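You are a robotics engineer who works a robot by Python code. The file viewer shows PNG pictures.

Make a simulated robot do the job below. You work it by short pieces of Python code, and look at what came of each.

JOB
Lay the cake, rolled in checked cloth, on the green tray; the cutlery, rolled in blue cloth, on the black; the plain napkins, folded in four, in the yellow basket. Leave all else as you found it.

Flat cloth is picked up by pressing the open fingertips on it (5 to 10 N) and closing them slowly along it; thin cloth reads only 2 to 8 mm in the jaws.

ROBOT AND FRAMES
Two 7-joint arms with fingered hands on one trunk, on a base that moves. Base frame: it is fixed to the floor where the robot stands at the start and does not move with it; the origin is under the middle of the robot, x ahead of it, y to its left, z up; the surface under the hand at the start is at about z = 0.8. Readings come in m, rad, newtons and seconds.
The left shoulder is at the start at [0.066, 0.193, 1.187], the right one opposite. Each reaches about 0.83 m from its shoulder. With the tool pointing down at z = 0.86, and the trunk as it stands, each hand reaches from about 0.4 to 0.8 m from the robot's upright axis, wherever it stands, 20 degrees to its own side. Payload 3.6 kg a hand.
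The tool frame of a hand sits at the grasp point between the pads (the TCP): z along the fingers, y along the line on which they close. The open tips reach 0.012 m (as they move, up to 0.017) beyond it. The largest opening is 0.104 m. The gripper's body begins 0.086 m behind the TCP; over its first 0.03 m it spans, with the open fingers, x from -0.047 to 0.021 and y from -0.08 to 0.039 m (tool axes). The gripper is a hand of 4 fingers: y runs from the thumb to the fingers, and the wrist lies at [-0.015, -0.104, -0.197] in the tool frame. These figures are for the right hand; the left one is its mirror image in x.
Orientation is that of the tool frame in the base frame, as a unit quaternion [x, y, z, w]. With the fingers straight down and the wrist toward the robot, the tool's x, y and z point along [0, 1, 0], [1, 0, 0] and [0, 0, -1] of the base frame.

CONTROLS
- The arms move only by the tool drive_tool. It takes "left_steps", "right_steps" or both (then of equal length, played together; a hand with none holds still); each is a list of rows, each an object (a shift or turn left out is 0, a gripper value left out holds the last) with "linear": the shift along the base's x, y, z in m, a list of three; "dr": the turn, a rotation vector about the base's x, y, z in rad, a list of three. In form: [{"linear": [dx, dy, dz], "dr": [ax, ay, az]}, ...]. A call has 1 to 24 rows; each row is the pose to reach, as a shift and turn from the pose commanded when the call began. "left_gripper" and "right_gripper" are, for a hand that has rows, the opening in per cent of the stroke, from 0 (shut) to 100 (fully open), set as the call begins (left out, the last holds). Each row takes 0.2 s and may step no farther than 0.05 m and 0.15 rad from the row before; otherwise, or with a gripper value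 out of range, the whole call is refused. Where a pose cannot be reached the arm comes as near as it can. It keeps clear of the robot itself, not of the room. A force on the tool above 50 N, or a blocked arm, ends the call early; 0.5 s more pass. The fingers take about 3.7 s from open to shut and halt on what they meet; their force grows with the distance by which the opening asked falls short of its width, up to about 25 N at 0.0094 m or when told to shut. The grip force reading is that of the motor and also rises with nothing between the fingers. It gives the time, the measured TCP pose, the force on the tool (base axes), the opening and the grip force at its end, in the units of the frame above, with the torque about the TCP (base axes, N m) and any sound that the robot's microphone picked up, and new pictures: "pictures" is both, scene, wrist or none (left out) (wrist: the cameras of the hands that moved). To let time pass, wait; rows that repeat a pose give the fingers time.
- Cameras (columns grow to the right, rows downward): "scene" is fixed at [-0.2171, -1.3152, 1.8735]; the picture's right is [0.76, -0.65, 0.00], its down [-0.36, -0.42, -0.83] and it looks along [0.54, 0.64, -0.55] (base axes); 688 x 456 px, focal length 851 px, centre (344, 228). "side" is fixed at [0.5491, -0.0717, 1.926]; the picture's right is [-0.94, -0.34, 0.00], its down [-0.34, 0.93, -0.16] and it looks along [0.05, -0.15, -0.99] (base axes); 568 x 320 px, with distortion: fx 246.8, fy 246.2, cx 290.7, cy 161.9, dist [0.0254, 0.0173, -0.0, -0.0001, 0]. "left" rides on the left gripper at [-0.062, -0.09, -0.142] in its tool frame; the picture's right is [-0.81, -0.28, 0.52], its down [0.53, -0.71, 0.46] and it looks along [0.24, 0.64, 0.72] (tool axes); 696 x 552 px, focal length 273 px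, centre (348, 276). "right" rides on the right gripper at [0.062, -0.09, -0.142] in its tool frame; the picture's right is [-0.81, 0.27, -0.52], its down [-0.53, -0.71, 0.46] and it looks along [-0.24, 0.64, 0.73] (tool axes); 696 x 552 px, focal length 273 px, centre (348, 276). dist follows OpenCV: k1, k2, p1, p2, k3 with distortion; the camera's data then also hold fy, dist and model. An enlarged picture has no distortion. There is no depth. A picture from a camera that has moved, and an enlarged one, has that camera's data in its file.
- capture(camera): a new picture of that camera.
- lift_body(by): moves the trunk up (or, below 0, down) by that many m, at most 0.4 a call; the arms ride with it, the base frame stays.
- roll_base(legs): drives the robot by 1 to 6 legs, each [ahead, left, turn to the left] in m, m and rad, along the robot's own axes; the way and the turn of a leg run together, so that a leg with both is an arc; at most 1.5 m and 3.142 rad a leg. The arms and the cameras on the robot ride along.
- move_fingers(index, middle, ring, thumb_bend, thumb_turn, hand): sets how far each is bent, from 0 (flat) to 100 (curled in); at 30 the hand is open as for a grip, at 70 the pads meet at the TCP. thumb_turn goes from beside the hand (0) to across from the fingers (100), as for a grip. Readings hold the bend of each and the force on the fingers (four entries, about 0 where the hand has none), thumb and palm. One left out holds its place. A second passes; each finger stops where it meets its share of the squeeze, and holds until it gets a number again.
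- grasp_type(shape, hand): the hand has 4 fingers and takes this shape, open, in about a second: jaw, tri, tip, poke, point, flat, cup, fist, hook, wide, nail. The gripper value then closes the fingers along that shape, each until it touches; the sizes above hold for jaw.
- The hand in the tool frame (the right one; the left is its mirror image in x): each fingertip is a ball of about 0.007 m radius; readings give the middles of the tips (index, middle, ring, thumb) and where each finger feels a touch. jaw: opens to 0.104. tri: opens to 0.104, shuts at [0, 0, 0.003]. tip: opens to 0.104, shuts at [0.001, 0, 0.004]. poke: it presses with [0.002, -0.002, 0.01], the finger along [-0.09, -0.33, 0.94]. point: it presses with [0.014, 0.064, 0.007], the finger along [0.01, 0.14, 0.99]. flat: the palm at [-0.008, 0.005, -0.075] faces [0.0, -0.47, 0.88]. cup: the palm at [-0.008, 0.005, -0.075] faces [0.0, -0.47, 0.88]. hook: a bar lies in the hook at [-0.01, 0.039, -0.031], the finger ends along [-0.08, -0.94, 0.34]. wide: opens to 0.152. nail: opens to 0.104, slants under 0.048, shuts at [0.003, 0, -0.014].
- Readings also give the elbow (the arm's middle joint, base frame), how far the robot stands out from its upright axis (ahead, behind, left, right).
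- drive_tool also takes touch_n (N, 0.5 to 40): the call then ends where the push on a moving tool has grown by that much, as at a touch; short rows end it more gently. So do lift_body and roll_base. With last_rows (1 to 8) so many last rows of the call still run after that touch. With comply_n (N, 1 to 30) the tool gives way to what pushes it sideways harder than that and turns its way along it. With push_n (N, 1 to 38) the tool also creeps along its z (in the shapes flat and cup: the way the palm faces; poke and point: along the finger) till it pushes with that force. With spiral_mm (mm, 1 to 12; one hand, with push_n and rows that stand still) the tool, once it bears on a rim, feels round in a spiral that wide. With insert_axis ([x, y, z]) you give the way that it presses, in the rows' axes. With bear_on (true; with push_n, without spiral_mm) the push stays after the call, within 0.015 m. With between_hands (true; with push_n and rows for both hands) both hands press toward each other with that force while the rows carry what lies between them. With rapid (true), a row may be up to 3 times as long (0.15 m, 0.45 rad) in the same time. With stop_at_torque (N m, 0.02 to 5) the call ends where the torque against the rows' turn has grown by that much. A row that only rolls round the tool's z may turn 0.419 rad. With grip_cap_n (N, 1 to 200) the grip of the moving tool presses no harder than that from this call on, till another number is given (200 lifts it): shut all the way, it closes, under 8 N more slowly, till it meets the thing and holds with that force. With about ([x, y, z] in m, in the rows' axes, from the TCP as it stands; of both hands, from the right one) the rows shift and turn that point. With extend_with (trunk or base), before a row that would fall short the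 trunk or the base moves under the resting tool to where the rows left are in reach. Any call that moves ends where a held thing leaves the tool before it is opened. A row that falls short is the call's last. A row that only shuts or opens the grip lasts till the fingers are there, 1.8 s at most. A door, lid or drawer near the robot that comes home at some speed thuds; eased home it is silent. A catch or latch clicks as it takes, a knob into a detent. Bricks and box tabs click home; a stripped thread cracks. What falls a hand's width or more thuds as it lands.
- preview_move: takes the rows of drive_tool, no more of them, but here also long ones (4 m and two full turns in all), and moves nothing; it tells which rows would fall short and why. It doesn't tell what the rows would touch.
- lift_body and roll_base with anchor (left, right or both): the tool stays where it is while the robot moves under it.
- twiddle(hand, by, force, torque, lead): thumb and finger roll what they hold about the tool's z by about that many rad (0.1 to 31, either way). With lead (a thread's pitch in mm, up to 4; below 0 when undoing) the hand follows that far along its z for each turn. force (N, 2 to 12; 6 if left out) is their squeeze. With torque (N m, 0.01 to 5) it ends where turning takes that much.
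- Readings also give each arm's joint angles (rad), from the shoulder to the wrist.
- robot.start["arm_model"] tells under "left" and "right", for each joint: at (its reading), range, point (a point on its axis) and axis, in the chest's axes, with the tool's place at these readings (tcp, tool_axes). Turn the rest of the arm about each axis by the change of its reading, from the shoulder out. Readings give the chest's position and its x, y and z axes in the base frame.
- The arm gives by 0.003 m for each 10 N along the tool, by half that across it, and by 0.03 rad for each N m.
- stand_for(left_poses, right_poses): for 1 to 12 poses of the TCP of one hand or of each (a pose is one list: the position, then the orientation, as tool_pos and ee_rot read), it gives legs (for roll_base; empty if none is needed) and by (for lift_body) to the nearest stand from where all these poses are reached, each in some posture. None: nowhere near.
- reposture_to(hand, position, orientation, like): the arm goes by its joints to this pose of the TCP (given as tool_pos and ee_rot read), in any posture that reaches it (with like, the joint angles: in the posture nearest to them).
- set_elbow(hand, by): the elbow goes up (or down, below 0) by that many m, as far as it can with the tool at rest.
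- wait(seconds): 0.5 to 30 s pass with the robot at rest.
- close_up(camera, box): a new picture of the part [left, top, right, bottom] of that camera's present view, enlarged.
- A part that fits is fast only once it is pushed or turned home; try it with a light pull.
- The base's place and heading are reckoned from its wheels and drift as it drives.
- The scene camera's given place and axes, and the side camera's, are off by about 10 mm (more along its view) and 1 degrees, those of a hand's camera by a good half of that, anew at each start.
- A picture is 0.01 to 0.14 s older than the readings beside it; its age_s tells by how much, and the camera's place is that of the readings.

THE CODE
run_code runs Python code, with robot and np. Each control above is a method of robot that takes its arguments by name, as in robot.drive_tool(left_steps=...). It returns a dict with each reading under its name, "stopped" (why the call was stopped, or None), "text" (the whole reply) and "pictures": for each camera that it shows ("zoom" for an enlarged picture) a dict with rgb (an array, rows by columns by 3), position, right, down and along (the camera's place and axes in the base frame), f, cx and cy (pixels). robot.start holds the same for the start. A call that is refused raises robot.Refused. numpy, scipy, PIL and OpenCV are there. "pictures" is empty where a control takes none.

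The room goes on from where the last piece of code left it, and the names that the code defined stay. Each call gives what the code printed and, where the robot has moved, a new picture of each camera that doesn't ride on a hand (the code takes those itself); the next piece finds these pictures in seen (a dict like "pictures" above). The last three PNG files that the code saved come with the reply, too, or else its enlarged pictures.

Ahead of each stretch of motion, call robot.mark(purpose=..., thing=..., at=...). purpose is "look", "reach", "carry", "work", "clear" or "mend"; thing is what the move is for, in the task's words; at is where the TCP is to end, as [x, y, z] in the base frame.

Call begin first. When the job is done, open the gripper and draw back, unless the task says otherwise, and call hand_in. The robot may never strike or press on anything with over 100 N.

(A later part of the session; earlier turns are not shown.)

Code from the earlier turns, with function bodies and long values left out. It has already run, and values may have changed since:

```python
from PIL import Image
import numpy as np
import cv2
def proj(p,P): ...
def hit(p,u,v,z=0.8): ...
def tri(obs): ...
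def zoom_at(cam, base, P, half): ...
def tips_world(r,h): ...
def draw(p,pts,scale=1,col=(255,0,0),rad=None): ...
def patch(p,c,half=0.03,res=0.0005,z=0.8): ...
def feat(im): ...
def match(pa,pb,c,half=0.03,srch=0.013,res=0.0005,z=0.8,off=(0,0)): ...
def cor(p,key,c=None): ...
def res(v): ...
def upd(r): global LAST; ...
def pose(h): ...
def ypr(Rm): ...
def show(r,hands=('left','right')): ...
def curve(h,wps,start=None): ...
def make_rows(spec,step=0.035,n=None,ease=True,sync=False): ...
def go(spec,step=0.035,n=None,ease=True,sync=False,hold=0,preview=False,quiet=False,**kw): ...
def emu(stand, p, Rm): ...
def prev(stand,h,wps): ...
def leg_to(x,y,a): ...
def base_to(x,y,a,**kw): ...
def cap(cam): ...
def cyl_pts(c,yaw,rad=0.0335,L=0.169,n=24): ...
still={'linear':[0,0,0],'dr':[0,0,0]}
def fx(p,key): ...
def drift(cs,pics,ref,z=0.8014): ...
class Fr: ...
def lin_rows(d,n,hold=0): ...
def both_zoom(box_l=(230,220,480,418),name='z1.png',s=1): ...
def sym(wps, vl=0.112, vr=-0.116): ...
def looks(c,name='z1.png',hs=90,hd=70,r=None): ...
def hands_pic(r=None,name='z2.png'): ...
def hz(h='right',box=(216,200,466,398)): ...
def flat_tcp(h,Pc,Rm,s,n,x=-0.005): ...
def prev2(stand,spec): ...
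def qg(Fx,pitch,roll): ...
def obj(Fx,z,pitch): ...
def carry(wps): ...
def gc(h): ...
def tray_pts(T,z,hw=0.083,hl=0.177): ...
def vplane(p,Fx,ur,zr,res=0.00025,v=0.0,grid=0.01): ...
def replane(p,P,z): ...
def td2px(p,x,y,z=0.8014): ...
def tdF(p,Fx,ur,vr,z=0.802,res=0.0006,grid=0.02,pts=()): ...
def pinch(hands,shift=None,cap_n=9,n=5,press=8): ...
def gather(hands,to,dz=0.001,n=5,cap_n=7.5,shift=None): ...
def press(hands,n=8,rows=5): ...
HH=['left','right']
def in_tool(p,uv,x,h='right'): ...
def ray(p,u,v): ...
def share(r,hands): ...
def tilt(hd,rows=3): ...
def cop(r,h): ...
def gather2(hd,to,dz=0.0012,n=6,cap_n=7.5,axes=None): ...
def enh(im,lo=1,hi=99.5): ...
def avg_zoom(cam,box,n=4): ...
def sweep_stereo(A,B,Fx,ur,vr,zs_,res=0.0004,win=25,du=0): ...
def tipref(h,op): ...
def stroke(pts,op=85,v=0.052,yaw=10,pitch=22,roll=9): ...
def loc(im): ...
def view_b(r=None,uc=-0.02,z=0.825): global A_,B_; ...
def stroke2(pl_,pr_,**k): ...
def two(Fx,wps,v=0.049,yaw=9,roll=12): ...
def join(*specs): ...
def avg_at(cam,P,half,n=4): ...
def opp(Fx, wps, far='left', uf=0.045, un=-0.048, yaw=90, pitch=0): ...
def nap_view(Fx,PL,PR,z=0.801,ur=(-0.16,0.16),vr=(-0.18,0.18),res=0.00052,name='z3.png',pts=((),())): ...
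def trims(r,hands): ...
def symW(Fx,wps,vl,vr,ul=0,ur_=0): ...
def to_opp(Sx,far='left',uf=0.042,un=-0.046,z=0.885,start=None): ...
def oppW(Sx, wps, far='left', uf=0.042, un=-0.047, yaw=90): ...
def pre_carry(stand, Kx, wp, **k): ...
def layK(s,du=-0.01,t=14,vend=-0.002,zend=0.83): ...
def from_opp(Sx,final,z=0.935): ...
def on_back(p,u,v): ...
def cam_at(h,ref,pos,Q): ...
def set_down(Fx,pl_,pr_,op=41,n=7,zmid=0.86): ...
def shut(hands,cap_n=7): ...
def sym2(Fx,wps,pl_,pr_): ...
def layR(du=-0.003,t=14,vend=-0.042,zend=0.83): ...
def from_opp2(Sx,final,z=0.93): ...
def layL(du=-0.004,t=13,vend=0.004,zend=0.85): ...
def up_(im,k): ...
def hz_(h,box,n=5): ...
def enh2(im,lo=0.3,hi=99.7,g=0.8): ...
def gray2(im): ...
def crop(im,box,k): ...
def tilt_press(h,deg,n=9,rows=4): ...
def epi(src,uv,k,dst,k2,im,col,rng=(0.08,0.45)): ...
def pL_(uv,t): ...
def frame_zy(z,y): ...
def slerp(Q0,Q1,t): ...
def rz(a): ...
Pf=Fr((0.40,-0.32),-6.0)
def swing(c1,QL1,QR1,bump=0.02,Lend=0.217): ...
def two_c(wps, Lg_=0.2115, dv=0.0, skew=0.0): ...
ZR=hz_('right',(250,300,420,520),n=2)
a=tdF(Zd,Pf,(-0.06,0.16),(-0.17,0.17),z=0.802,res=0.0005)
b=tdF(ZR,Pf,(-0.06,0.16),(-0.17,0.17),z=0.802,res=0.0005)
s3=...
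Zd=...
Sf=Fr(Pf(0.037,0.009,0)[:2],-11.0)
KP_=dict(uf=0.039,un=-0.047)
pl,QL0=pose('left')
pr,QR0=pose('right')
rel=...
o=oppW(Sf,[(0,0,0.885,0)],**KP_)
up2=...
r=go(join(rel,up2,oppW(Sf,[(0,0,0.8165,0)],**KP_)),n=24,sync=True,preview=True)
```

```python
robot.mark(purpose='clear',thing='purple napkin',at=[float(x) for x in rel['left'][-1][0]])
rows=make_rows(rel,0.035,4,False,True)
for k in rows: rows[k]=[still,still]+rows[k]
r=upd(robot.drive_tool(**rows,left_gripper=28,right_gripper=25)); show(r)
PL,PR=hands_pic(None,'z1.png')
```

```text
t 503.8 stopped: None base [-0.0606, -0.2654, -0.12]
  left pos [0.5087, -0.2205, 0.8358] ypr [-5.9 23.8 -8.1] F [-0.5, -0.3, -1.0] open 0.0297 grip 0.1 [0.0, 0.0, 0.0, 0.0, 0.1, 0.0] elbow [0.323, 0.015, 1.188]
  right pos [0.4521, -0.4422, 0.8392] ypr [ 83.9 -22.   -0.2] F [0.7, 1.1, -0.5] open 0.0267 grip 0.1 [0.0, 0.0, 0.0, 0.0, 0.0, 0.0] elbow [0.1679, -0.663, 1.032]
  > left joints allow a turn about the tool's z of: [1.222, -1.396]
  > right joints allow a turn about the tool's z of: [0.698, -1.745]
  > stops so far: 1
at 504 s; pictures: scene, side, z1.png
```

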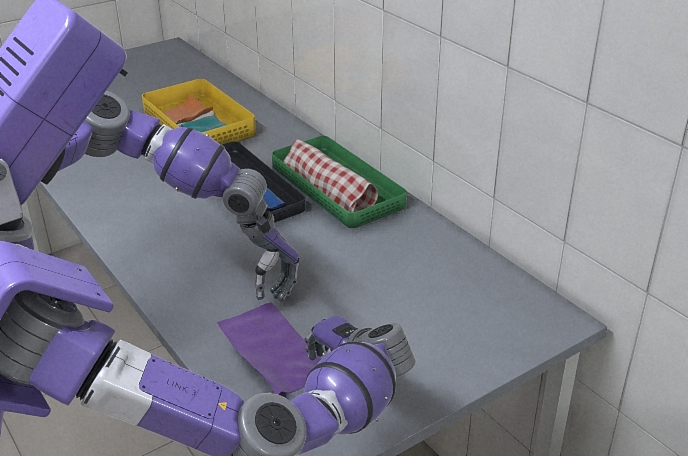

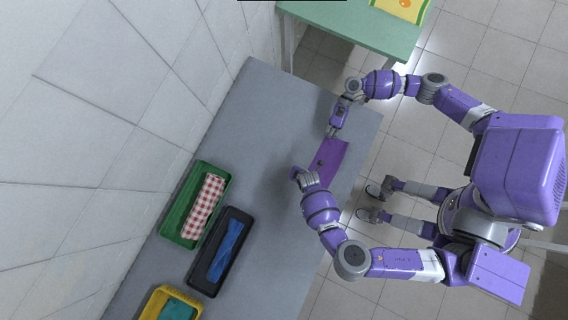

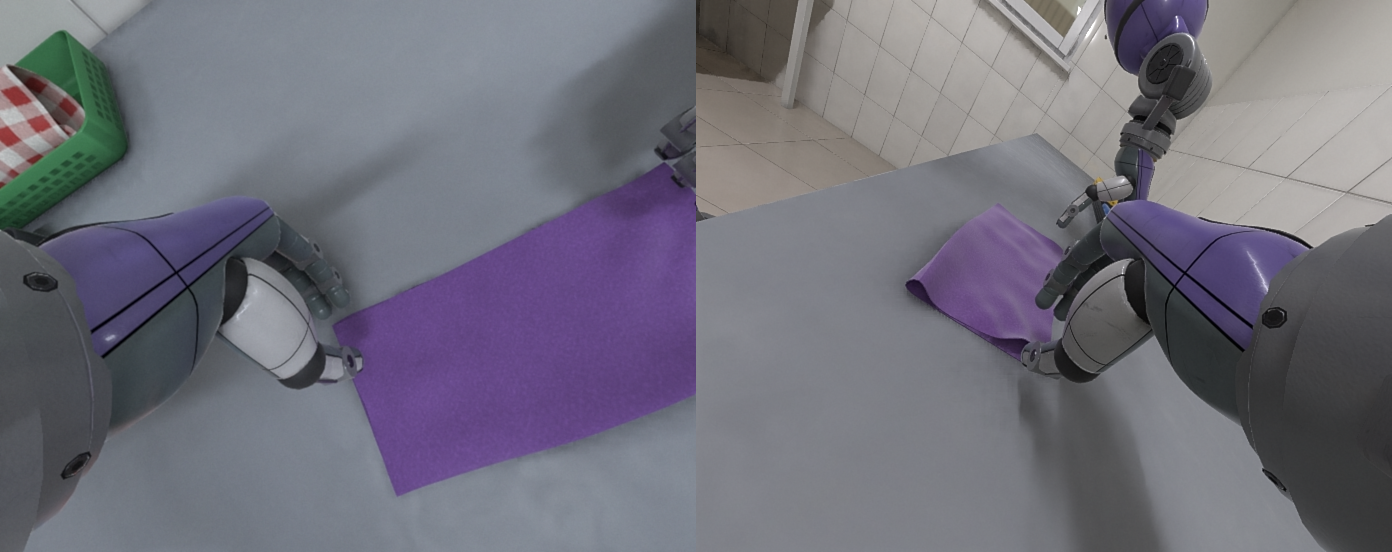

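```python
up2['right'][0]=(Pf(0.06,-0.132,0.868),Pf.q(89,-14,0))
robot.mark(purpose='reach',thing='purple napkin',at=[float(x) for x in Sf(0.039,0,0.8165)])
r=go(up2,n=16,sync=True,left_gripper=41,right_gripper=41)
PL,PR=hands_pic(None,'z1.png')
nap_view(Sf,PL,PR,ur=(-0.11,0.11),vr=(-0.17,0.17),z=0.803)
```

```text
t 507.8 stopped: None base [-0.0606, -0.2654, -0.12]
  left pos [0.4756, -0.322, 0.8844] ypr [-1.01e+02  1.00e-01 -1.00e-01] F [-0.3, -0.2, -0.4] open 0.0417 grip 0.2 [0.1, 0.0, 0.0, 0.0, 0.0, 0.0] elbow [0.328, -0.011, 1.155]
  right pos [0.3913, -0.3054, 0.8852] ypr [78.7  0.3  0.2] F [0.1, 0.1, 0.2] open 0.0423 grip 0.0 [0.1, 0.0, 0.1, 0.0, 0.0, 0.1] elbow [0.213, -0.641, 1.071]
  > left joints allow a turn about the tool's z of: [0.873, -0.524]
  > right joints allow a turn about the tool's z of: [2.618, -1.222]
  > stops so far: 1
at 508 s; pictures: scene, side, z1.png, z3.png
```

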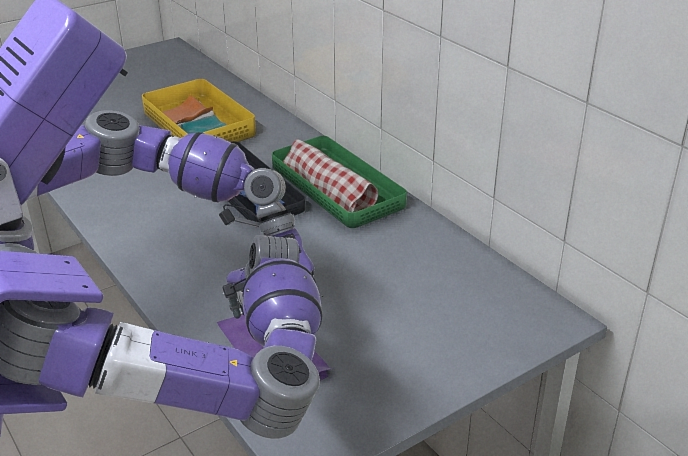

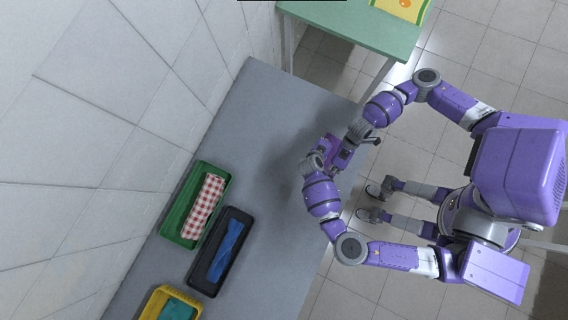

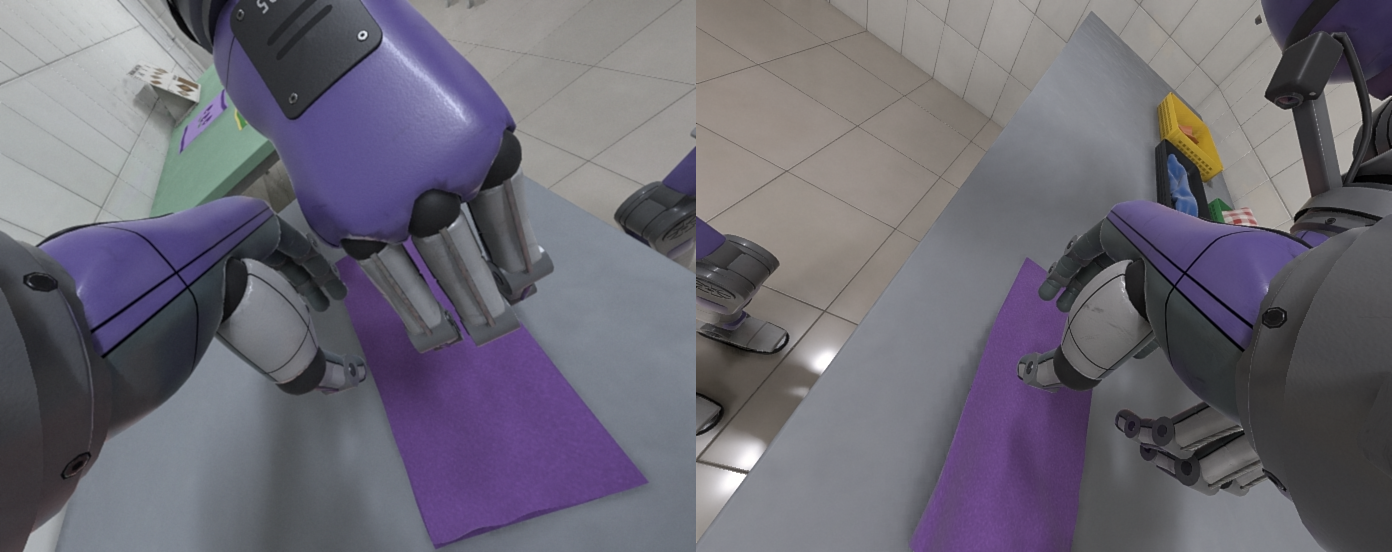

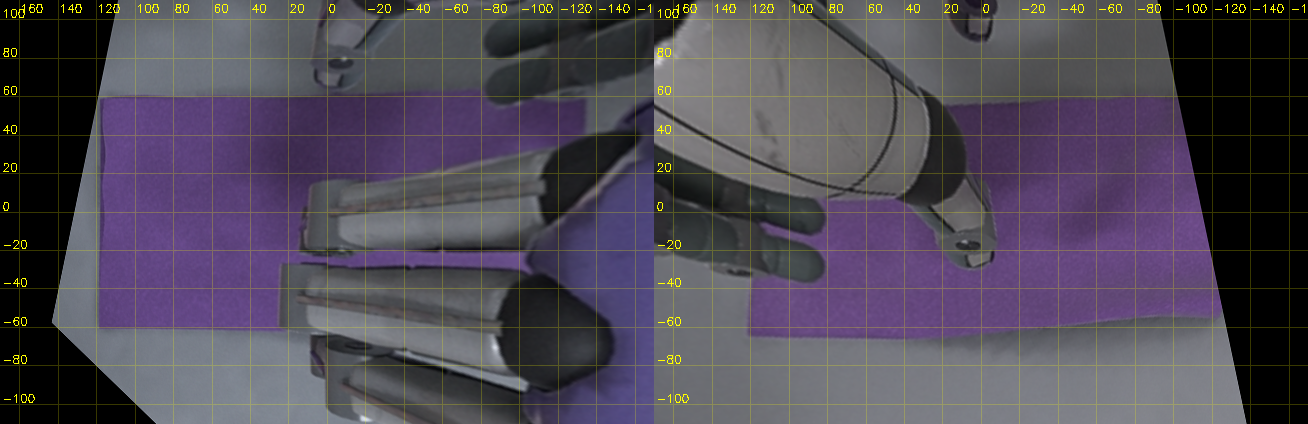

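```python
Zd=avg_at('side',(0.45,-0.32,0.82),50,n=3); Zs=avg_at('scene',(0.44,-0.38,0.81),80,n=3)
ZL=hz_('left',(300,230,430,333),n=3); ZR=hz_('right',(190,370,420,552),n=3)
ims=[enh(tdF(p_,Sf,(-0.1,0.1),(-0.17,0.17),z=0.803,res=0.0005)) for p_ in (Zd,Zs,ZL,ZR)]
Image.fromarray(np.vstack([np.hstack(ims[:2]),np.hstack(ims[2:])])).save('z1.png')
Image.fromarray(np.hstack([gray2(ZL['rgb']),gray2(ZR['rgb'])])).save('z2.png')
```

```text
at 508 s; pictures: z1.png, z2.png
```

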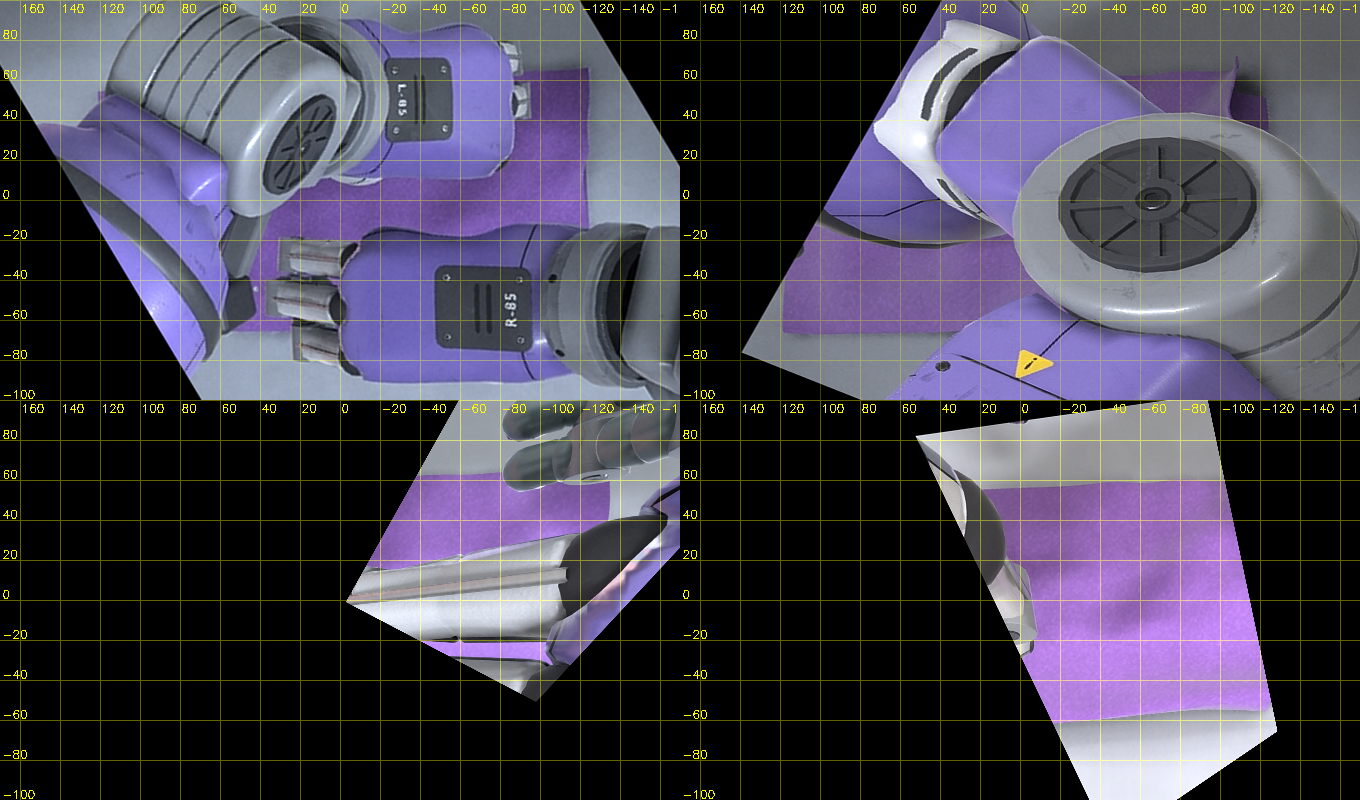

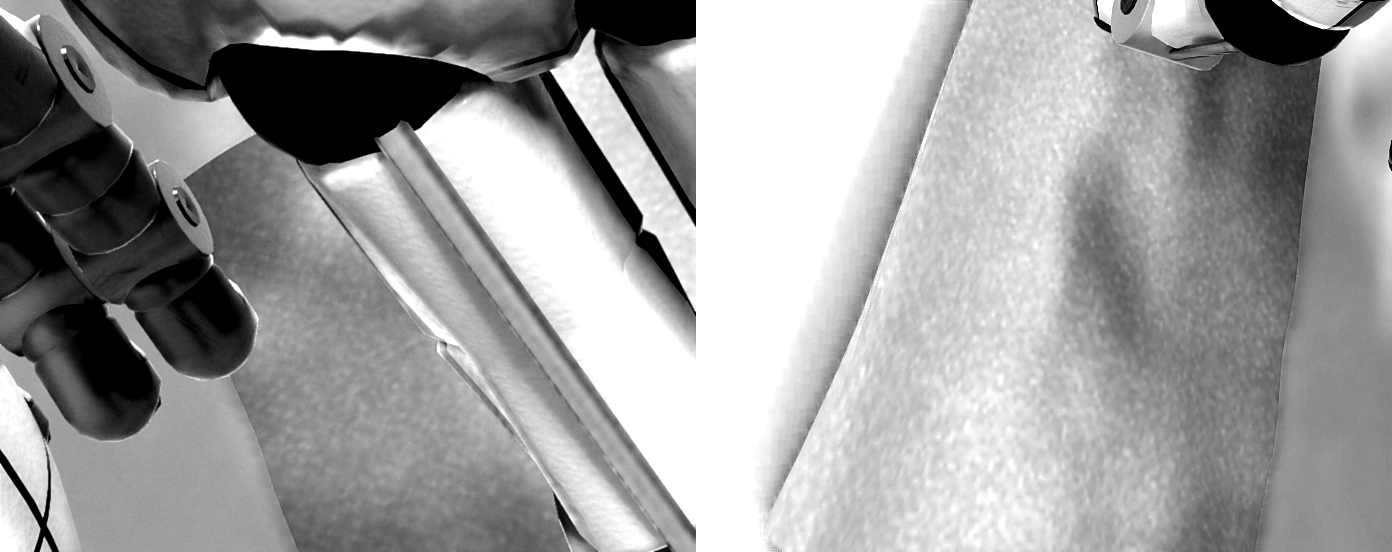

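```python
KP_=dict(uf=0.038,un=-0.048)
r=go(oppW(Sf,[(0,-0.002,0.8165,0)],**KP_),n=5)
if not r['stopped']:
    r=press(HH,n=9); share(r,HH); T=trims(r,HH)
PL,PR=hands_pic(None,'z1.png')
```

```text
t 509.2 stopped: None base [-0.0606, -0.2654, -0.12]
  left pos [0.4746, -0.3242, 0.8158] ypr [-1.01e+02  6.00e-01  1.00e-01] F [-0.3, -0.3, -0.4] open 0.0417 grip 0.1 [0.0, 0.0, 0.0, 0.0, 0.0, 0.0] elbow [0.323, -0.027, 1.112]
  right pos [0.39, -0.3081, 0.8163] ypr [78.7  0.3  0.3] F [0.1, 0.3, 0.4] open 0.0423 grip 0.1 [0.0, 0.1, 0.0, 0.0, 0.1, 0.0] elbow [0.2, -0.633, 1.039]
  > left joints allow a turn about the tool's z of: [0.698, -0.349]
  > right joints allow a turn about the tool's z of: [2.094, -1.222]
  > stops so far: 1
pressed [(0.8127, 9.8), (0.8125, 10.0)]
left F [-1.6  1.7  9.8] tau [-0.23  0.04  0.02] centre of pressure y,x (mm) 25.3 2.6 open 0.0417 z 0.8127 ypr [-101.1    0.     0.3]
right F [ 0.2 -1.6 10. ] tau [ 0.17  0.   -0.02] centre of pressure y,x (mm) 18.4 3.9 open 0.042 z 0.8125 ypr [78.7  0.   0. ]
left pitch 0.03 cop 25.3 trim -0.66
right pitch -0.0 cop 18.4 trim -0.32
at 511 s; pictures: scene, side, z1.png
```

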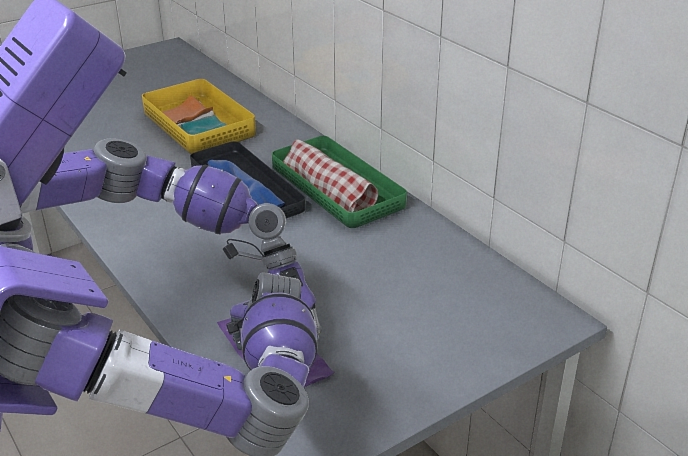

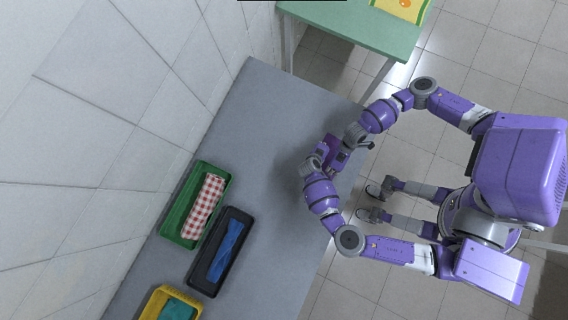

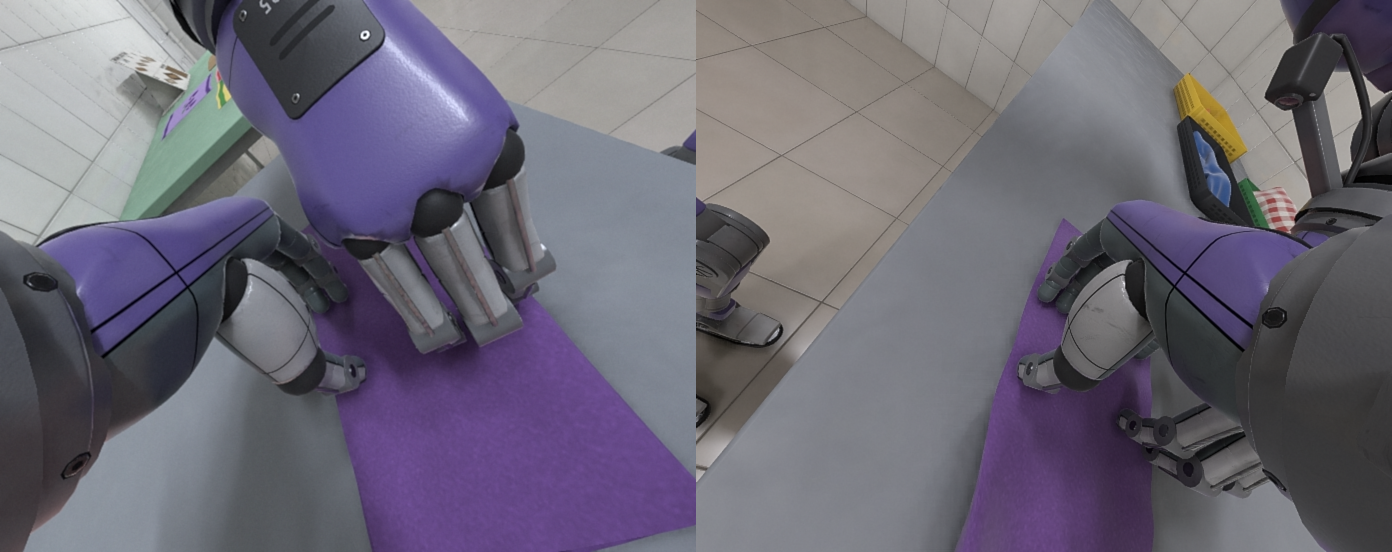

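```python
robot.mark(purpose='work',thing='purple napkin',at=[float(x) for x in Sf(0.038,-0.002,0.812)])
r=gather2(T,8); r=shut(HH)
PL,PR=hands_pic(None,'z1.png')
```

```text
left F [-1.  -1.1 10.1] tau [-0.04  0.02  0.03] centre of pressure y,x (mm) 2.8 -0.4 open 0.0075 z 0.8121 ypr [-100.9   -0.4    0.4]
right F [0.9 1.1 9.4] tau [-0.04 -0.01 -0.01] centre of pressure y,x (mm) -5.5 -1.0 open 0.0051 z 0.8124 ypr [79.2 -0.4 -0.3]
[2.5, 0.2] None
shut [(0.0054, 7.0), (0.003, 6.8)] None
at 514 s; pictures: scene, side, z1.png
```

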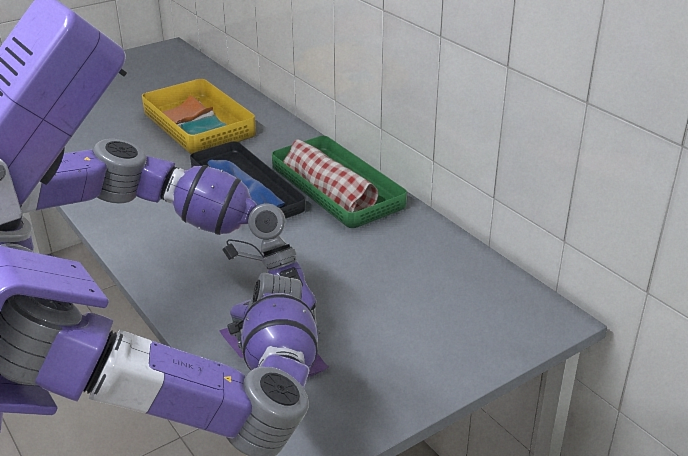

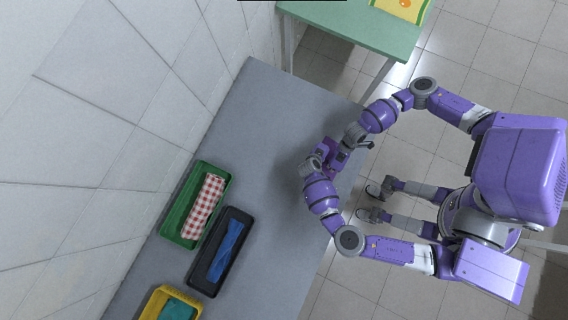

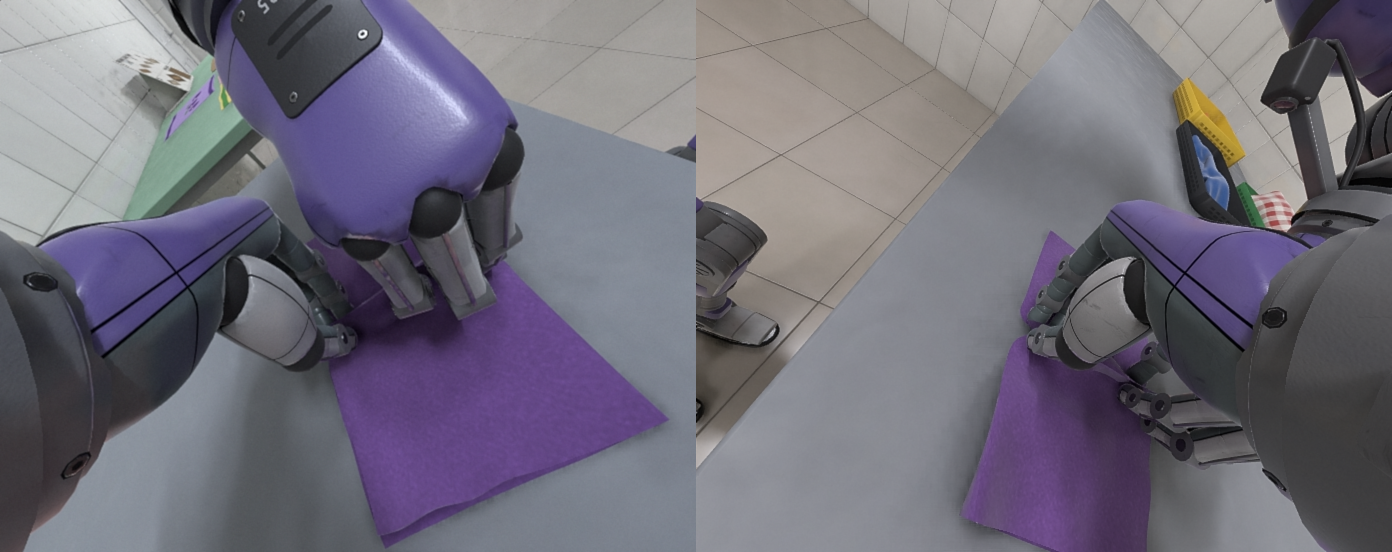

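```python
Kn=Fr((0.866,0.5745),-7.6)
ST=(*[float(x) for x in Kn(-0.58,-0.145,0)[:2]],-0.113); print(ST)
pc=pre_carry(ST,Kn,(-0.004,-0.2,0.995,0),**KP_); print(pc['left'][0][0],pc['right'][0][0])
spec=join(oppW(Sf,[(0,-0.002,0.85,0),(0.005,-0.003,0.93,0)],**KP_),pc)
r=go(spec,n=14,sync=True,preview=True)
def layR2(du=-0.004,t=13,vend=-0.042,zend=0.849):
    return [(du,-0.214,0.972,0),(du,-0.21,0.95,0),(du,-0.168,0.927,-t*0.4),(du,-0.13,0.902,-t*0.7),(du,-0.093,0.879,-t*0.9),(du,vend-0.02,zend+0.012,-t),(du,vend,zend,-t)]
r2=prev2(ST,oppW(Kn,layR2(),**KP_))
if 'every row is in reach' in r['text']:
    robot.mark(purpose='carry',thing='purple napkin',at=[float(x) for x in Kn(0.034,-0.042,0.849)])
    r=go(spec,n=14,sync=True)
    PL,PR=hands_pic(None,'z1.png')
    Zs=avg_at('scene',(0.5,-0.38,0.92),80,n=1); Image.fromarray(up_(enh2(Zs['rgb']),1.4)).save('z2.png')
```

```text
(0.27191781006682314, 0.5074824530126575, -0.113)
[ 0.53976746 -0.40532824  0.995     ] [ 0.45460463 -0.39335777  0.995     ]
14 rows: every row is in reach
left fingertips at the last pose, as now bent (base frame): [[0.532, -0.409, 0.984], [0.549, -0.413, 0.985], [0.565, -0.411, 0.988], [0.54, -0.394, 0.987]]
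right fingertips at the last pose, as now bent (base frame): [[0.448, -0.389, 0.985], [0.465, -0.39, 0.986], [0.481, -0.398, 0.988], [0.451, -0.404, 0.987]]
(0.27191781006682314, 0.5074824530126575, -0.113) -> ['every row is in reach']
t 516.7 stopped: None base [-0.0606, -0.2654, -0.12]
  left pos [0.5386, -0.404, 0.9891] ypr [-98.1   0.4  -0.3] F [-0.9, -0.4, -0.7] open 0.0039 grip 6.8 [0.0, 0.0, 0.0, 0.1, 0.1, 0.0] elbow [0.334, -0.135, 1.191]
  right pos [0.4529, -0.3951, 0.9899] ypr [81.9  0.3  0.4] F [0.7, 0.2, 0.3] open 0.0024 grip 7.0 [0.0, 0.0, 0.1, 0.0, 0.1, 0.0] elbow [0.221, -0.657, 1.121]
  > left joints allow a turn about the tool's z of: [0.0, -1.396]
  > right joints allow a turn about the tool's z of: [2.269, -1.396]
  > stops so far: 1
at 518 s; pictures: scene, side, z1.png, z2.png
```

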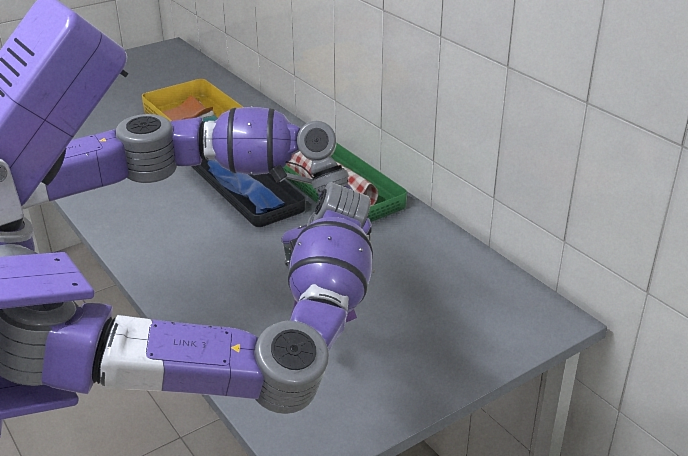

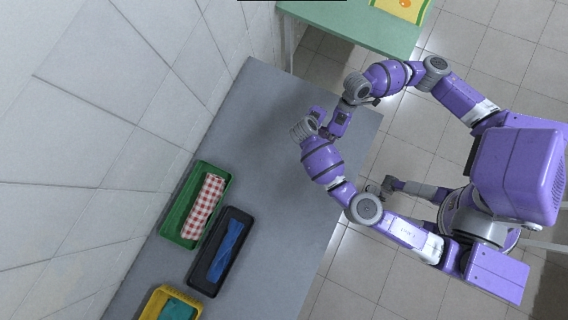

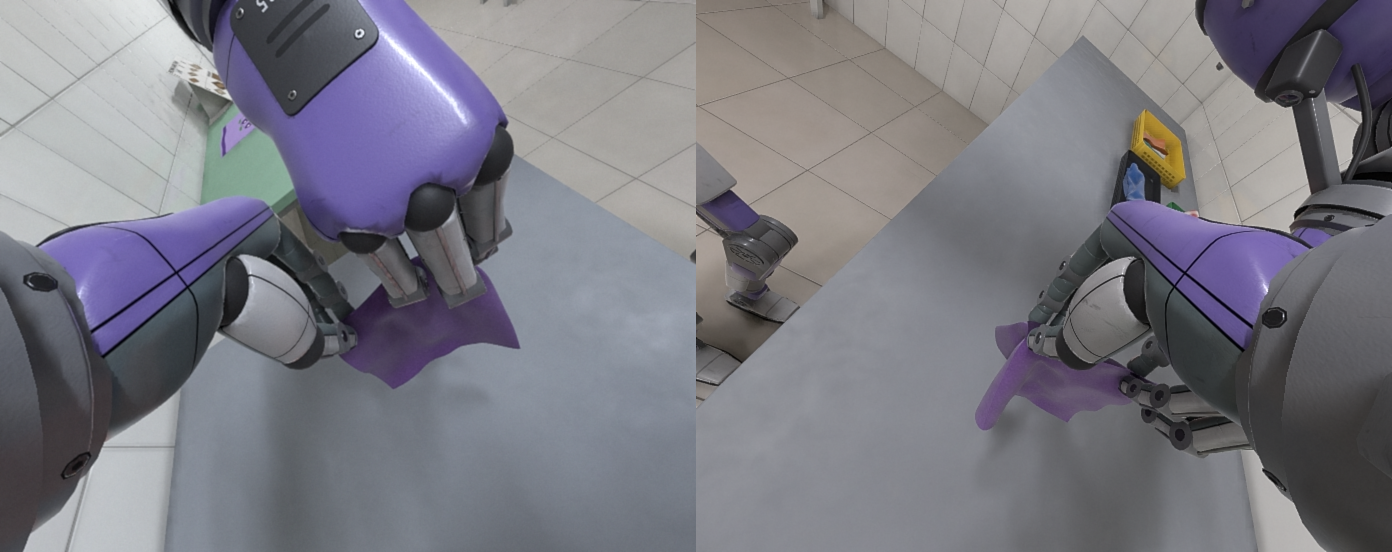

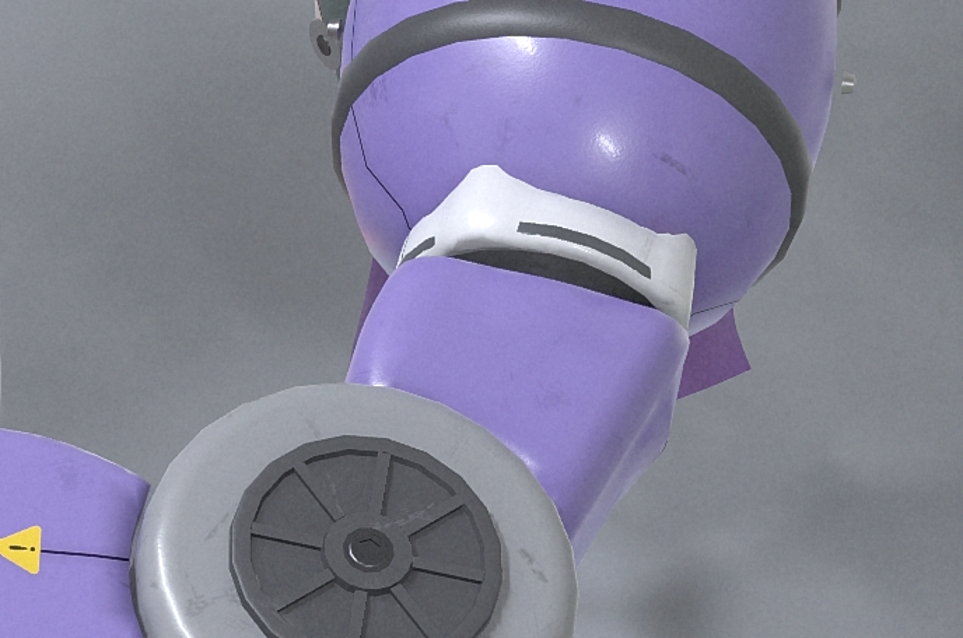

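```python
ZR=hz_('right',(395,95,535,206),n=3); im=up_(enh(ZR['rgb']),1.5)
def draw_rim(p,Fx,im,k,col=(255,0,0)):
    C=[Fx(u,v,0.86) for u,v in ((0.1,0.148),(0.1,-0.178),(-0.1,-0.178),(-0.1,0.148))]
    pts_=np.array([a+(b-a)*t for a,b in zip(C,C[1:]+C[:1]) for t in np.linspace(0,1,12)]); q,zz=proj(p,pts_)
    for (a,b),z_ in zip(q*k,zz):
        if z_>0.02 and abs(a)<1e4 and abs(b)<1e4: cv2.circle(im,(int(a),int(b)),2,col,-1)
draw_rim(ZR,Kn,im,1.5); Image.fromarray(im).save('z1.png')
for uv in ((0,408),(150,260),(280,135),(388,37)): print(hit(PR,*uv,0.8).round(3))
```

```text
[ 0.26  -0.472  0.8  ]
[ 0.278 -0.309  0.8  ]
[0.319 0.049 0.8  ]
[0.479 1.256 0.8  ]
at 518 s; pictures: z1.png
```

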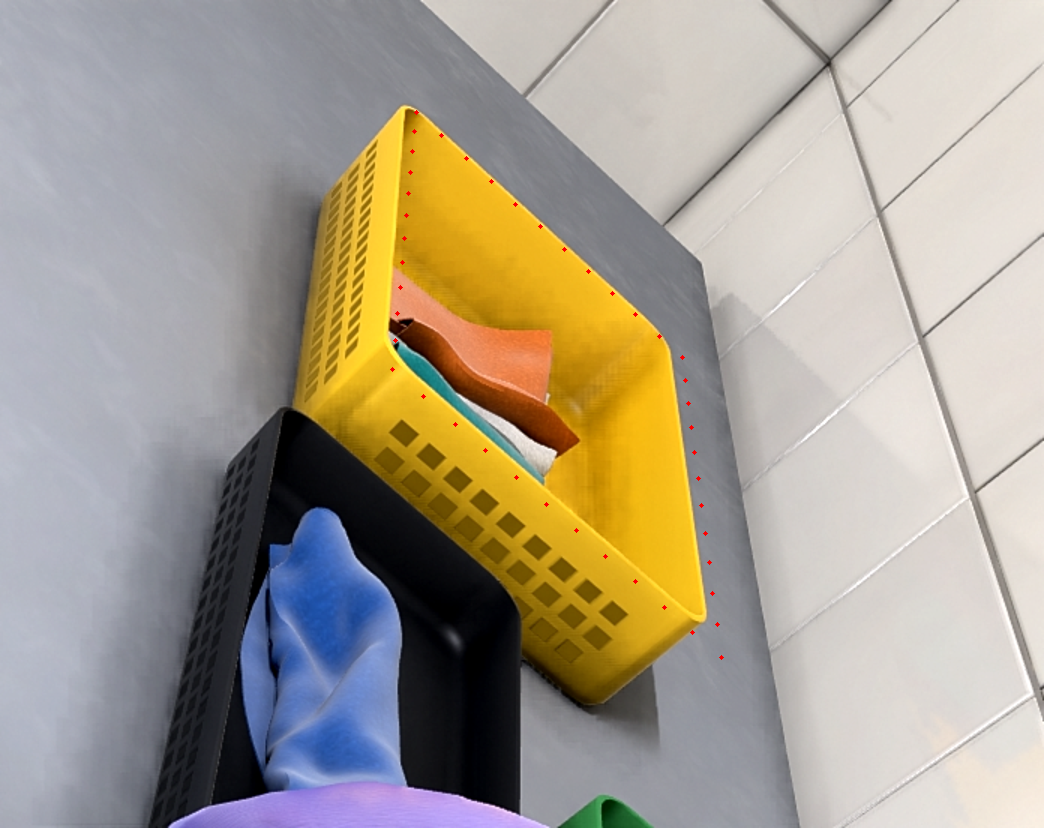

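```python
r=base_to(*ST)
PL,PR=hands_pic(None,'z1.png')
a=tdF(PL,Kn,(-0.16,0.16),(-0.24,0.2),z=0.86,res=0.00065); b=tdF(PR,Kn,(-0.16,0.16),(-0.24,0.2),z=0.86,res=0.00065)
Image.fromarray(np.hstack([a,b])).save('z2.png')
```

```text
t 525.9 stopped: None base [0.2641, 0.5304, -0.113]
  left pos [0.8693, 0.3982, 0.9884] ypr [-98.    0.4  -0.1] F [-0.9, -0.1, -0.5] open 0.0039 grip 7.1 [0.0, 0.0, 0.0, 0.0, 0.0, 0.0] elbow [0.664, 0.666, 1.191]
  right pos [0.7832, 0.4067, 0.9893] ypr [82.   0.4  0.4] F [0.6, 0.3, 0.2] open 0.0024 grip 7.2 [0.0, 0.1, 0.1, 0.0, 0.0, 0.0] elbow [0.552, 0.144, 1.121]
  > stops so far: 1
  chest [0.3155, 0.5274, 1.1981] stands out [0.68, 0.26, 0.26, 0.43]
at 526 s; pictures: scene, side, z1.png, z2.png
```

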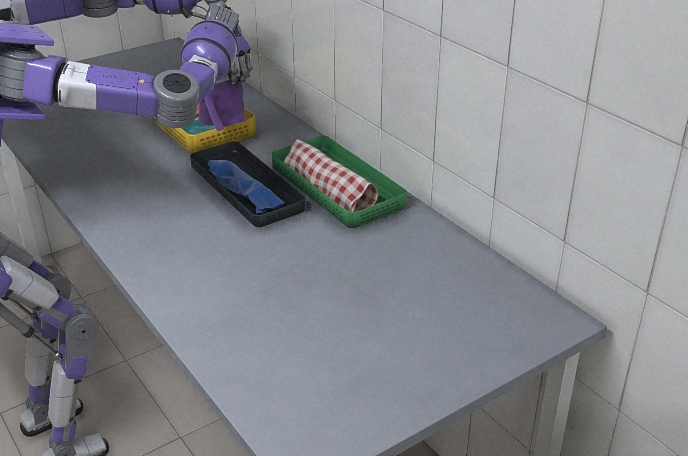

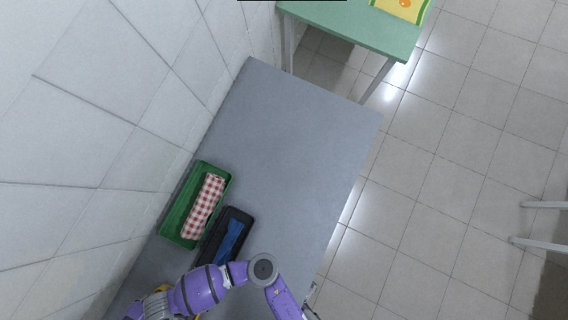

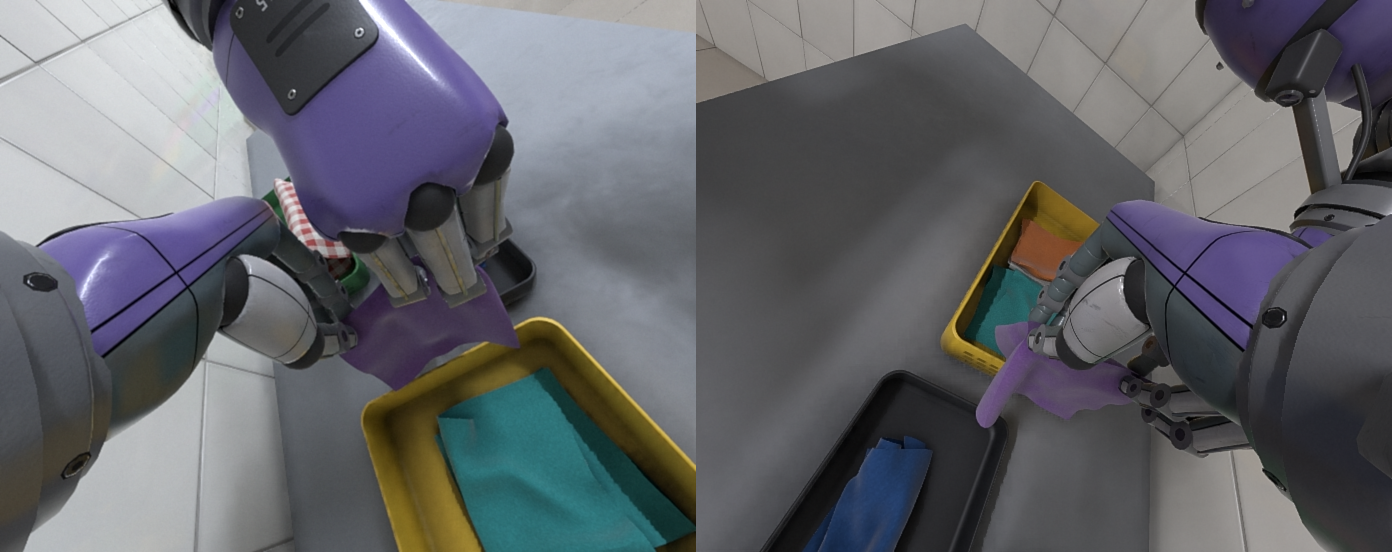

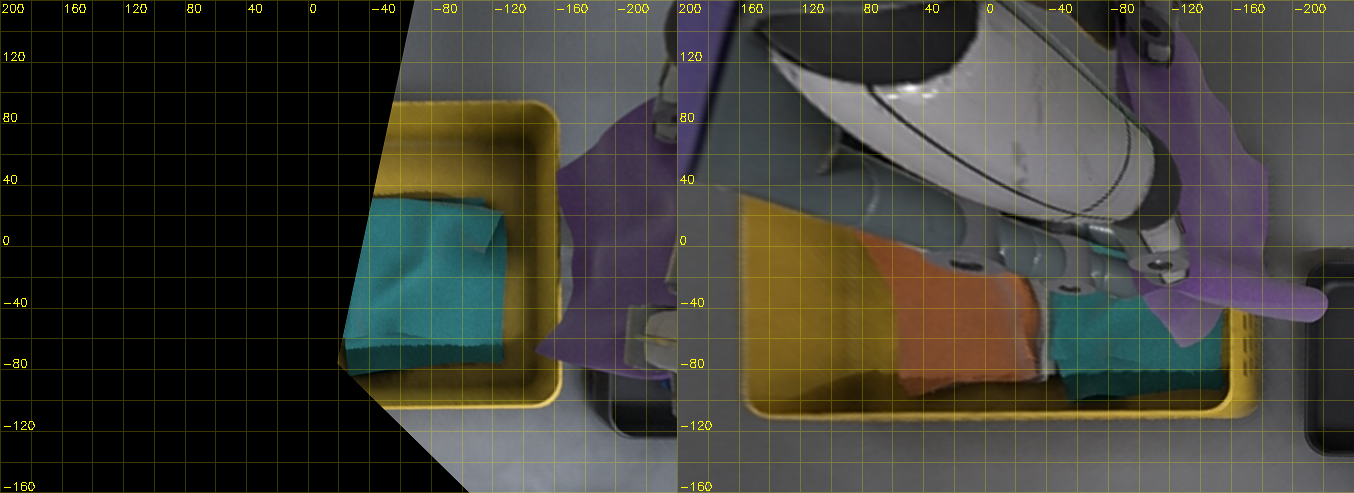

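```python
K2=Fr(Kn(-0.006,0.014,0)[:2],-6.7)
print([K2.inv(pose(h)[0]).round(4) for h in HH])
for a,b in (((519,348),(300,327)),((393,388),(372,420))):
    X,e=tri([(PL,*a),(PR,*b)]); print(K2.inv(X).round(4),np.round(e,4))
ZL=hz_('left',(330,250,540,416),n=2); ZR=hz_('right',(260,300,450,450),n=2)
Image.fromarray(np.hstack([enh2(ZL['rgb']),enh2(ZR['rgb'])])).save('z1.png')
Zs=avg_at('scene',(0.85,0.42,0.9),57,n=3); Image.fromarray(up_(enh2(Zs['rgb']),1.6)).save('z2.png')
```

```text
[array([ 0.0296, -0.1888,  0.9884]), array([-0.0569, -0.1904,  0.9893])]
[-0.0639 -0.1542  0.8831] [0.0028 0.0028]
[ 0.0648 -0.1896  0.8363] [0.0044 0.0044]
at 526 s; pictures: z1.png, z2.png
```

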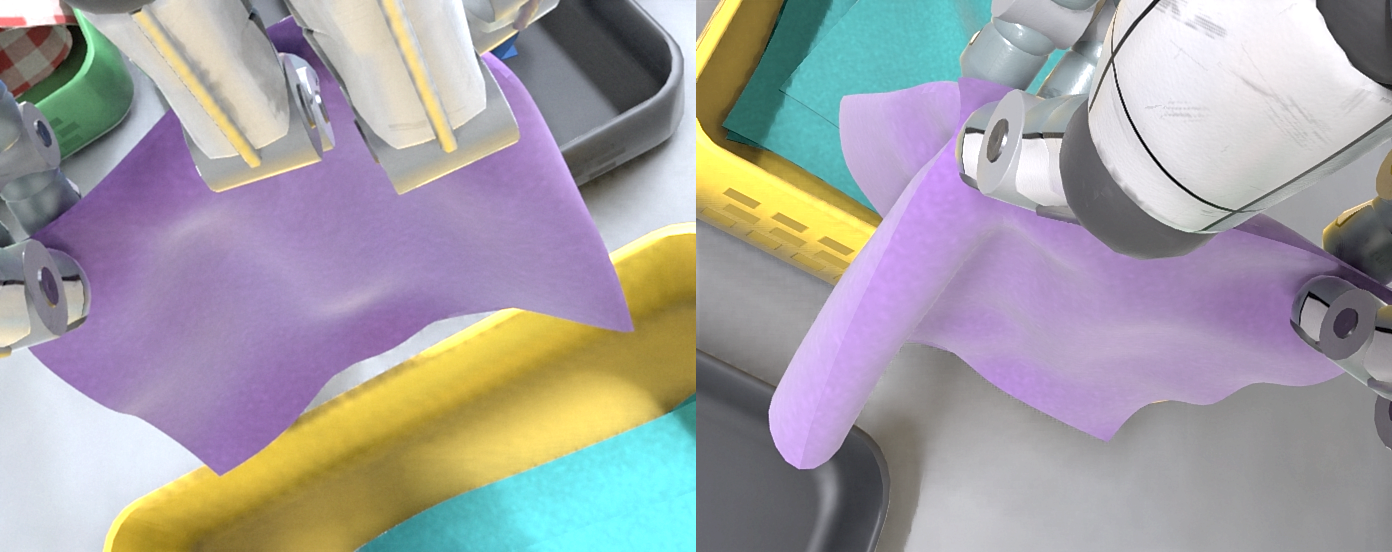

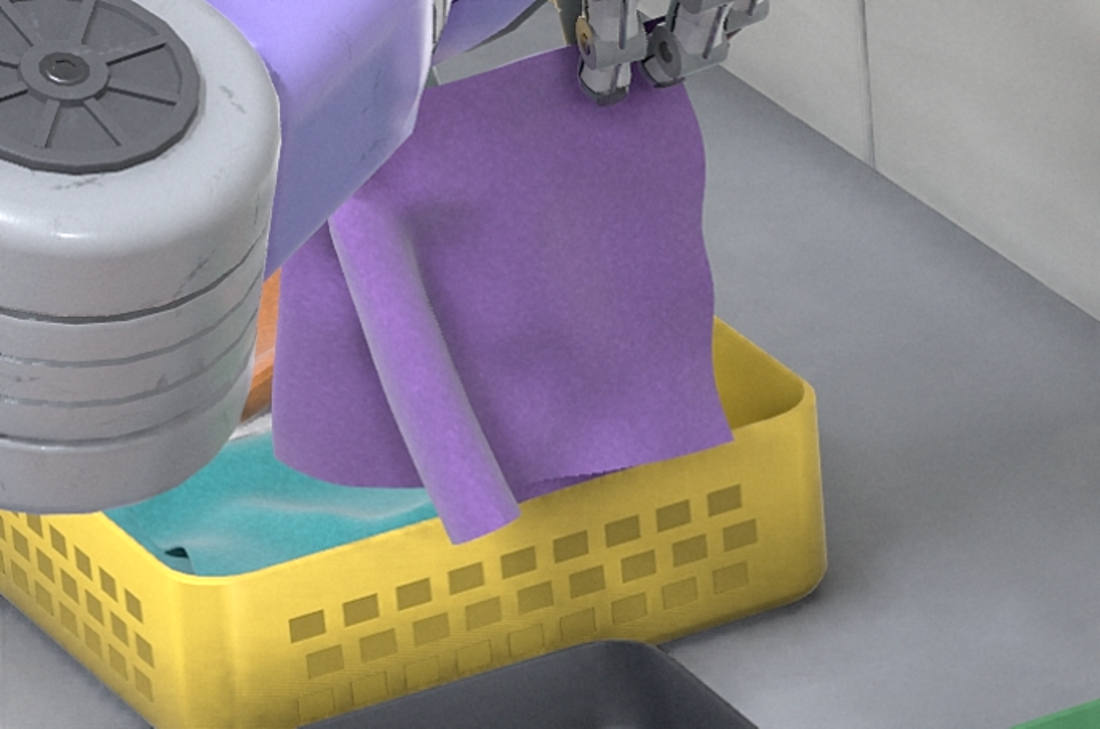

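```python
du=-0.004;t=13
wps=[(du,-0.222,0.977,0),(du,-0.218,0.951,0),(du,-0.17,0.927,-t*0.4),(du,-0.13,0.902,-t*0.7),(du,-0.093,0.879,-t*0.9),(du,-0.062,0.861,-t),(du,-0.042,0.85,-t)]
spec=oppW(K2,wps,**KP_)
r=go(spec,n=18,sync=True,preview=True)
if 'every row is in reach' in r['text']:
    r=go(spec,n=18,sync=True)
    PL,PR=hands_pic(None,'z1.png')
    Zs=avg_at('scene',(0.85,0.5,0.85),57,n=2); Image.fromarray(up_(enh2(Zs['rgb']),1.6)).save('z2.png')
```

```text
18 rows: every row is in reach
left fingertips at the last pose, as now bent (base frame): [[0.884, 0.535, 0.848], [0.901, 0.534, 0.849], [0.917, 0.537, 0.851], [0.89, 0.551, 0.846]]
right fingertips at the last pose, as now bent (base frame): [[0.8, 0.558, 0.845], [0.817, 0.557, 0.846], [0.833, 0.551, 0.849], [0.804, 0.543, 0.85]]
t 530.6 stopped: None base [0.2642, 0.5304, -0.113]
  left pos [0.8904, 0.543, 0.8502] ypr [-96.8 -13.   -0.1] F [-0.5, -0.5, -0.7] open 0.0039 grip 7.3 [0.0, 0.0, 0.0, 0.0, 0.1, 0.0] elbow [0.651, 0.75, 1.094]
  right pos [0.8051, 0.5535, 0.8503] ypr [83.3 12.9 -0.2] F [0.1, -0.4, 0.9] open 0.0024 grip 6.9 [0.0, 0.0, 0.0, 0.0, 0.0, 0.0] elbow [0.602, 0.296, 1.079]
  > left joints allow a turn about the tool's z of: [0.0, -0.873]
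  > right joints allow a turn about the tool's z of: [2.269, -0.524]
  > stops so far: 1
at 531 s; pictures: scene, side, z1.png, z2.png
```

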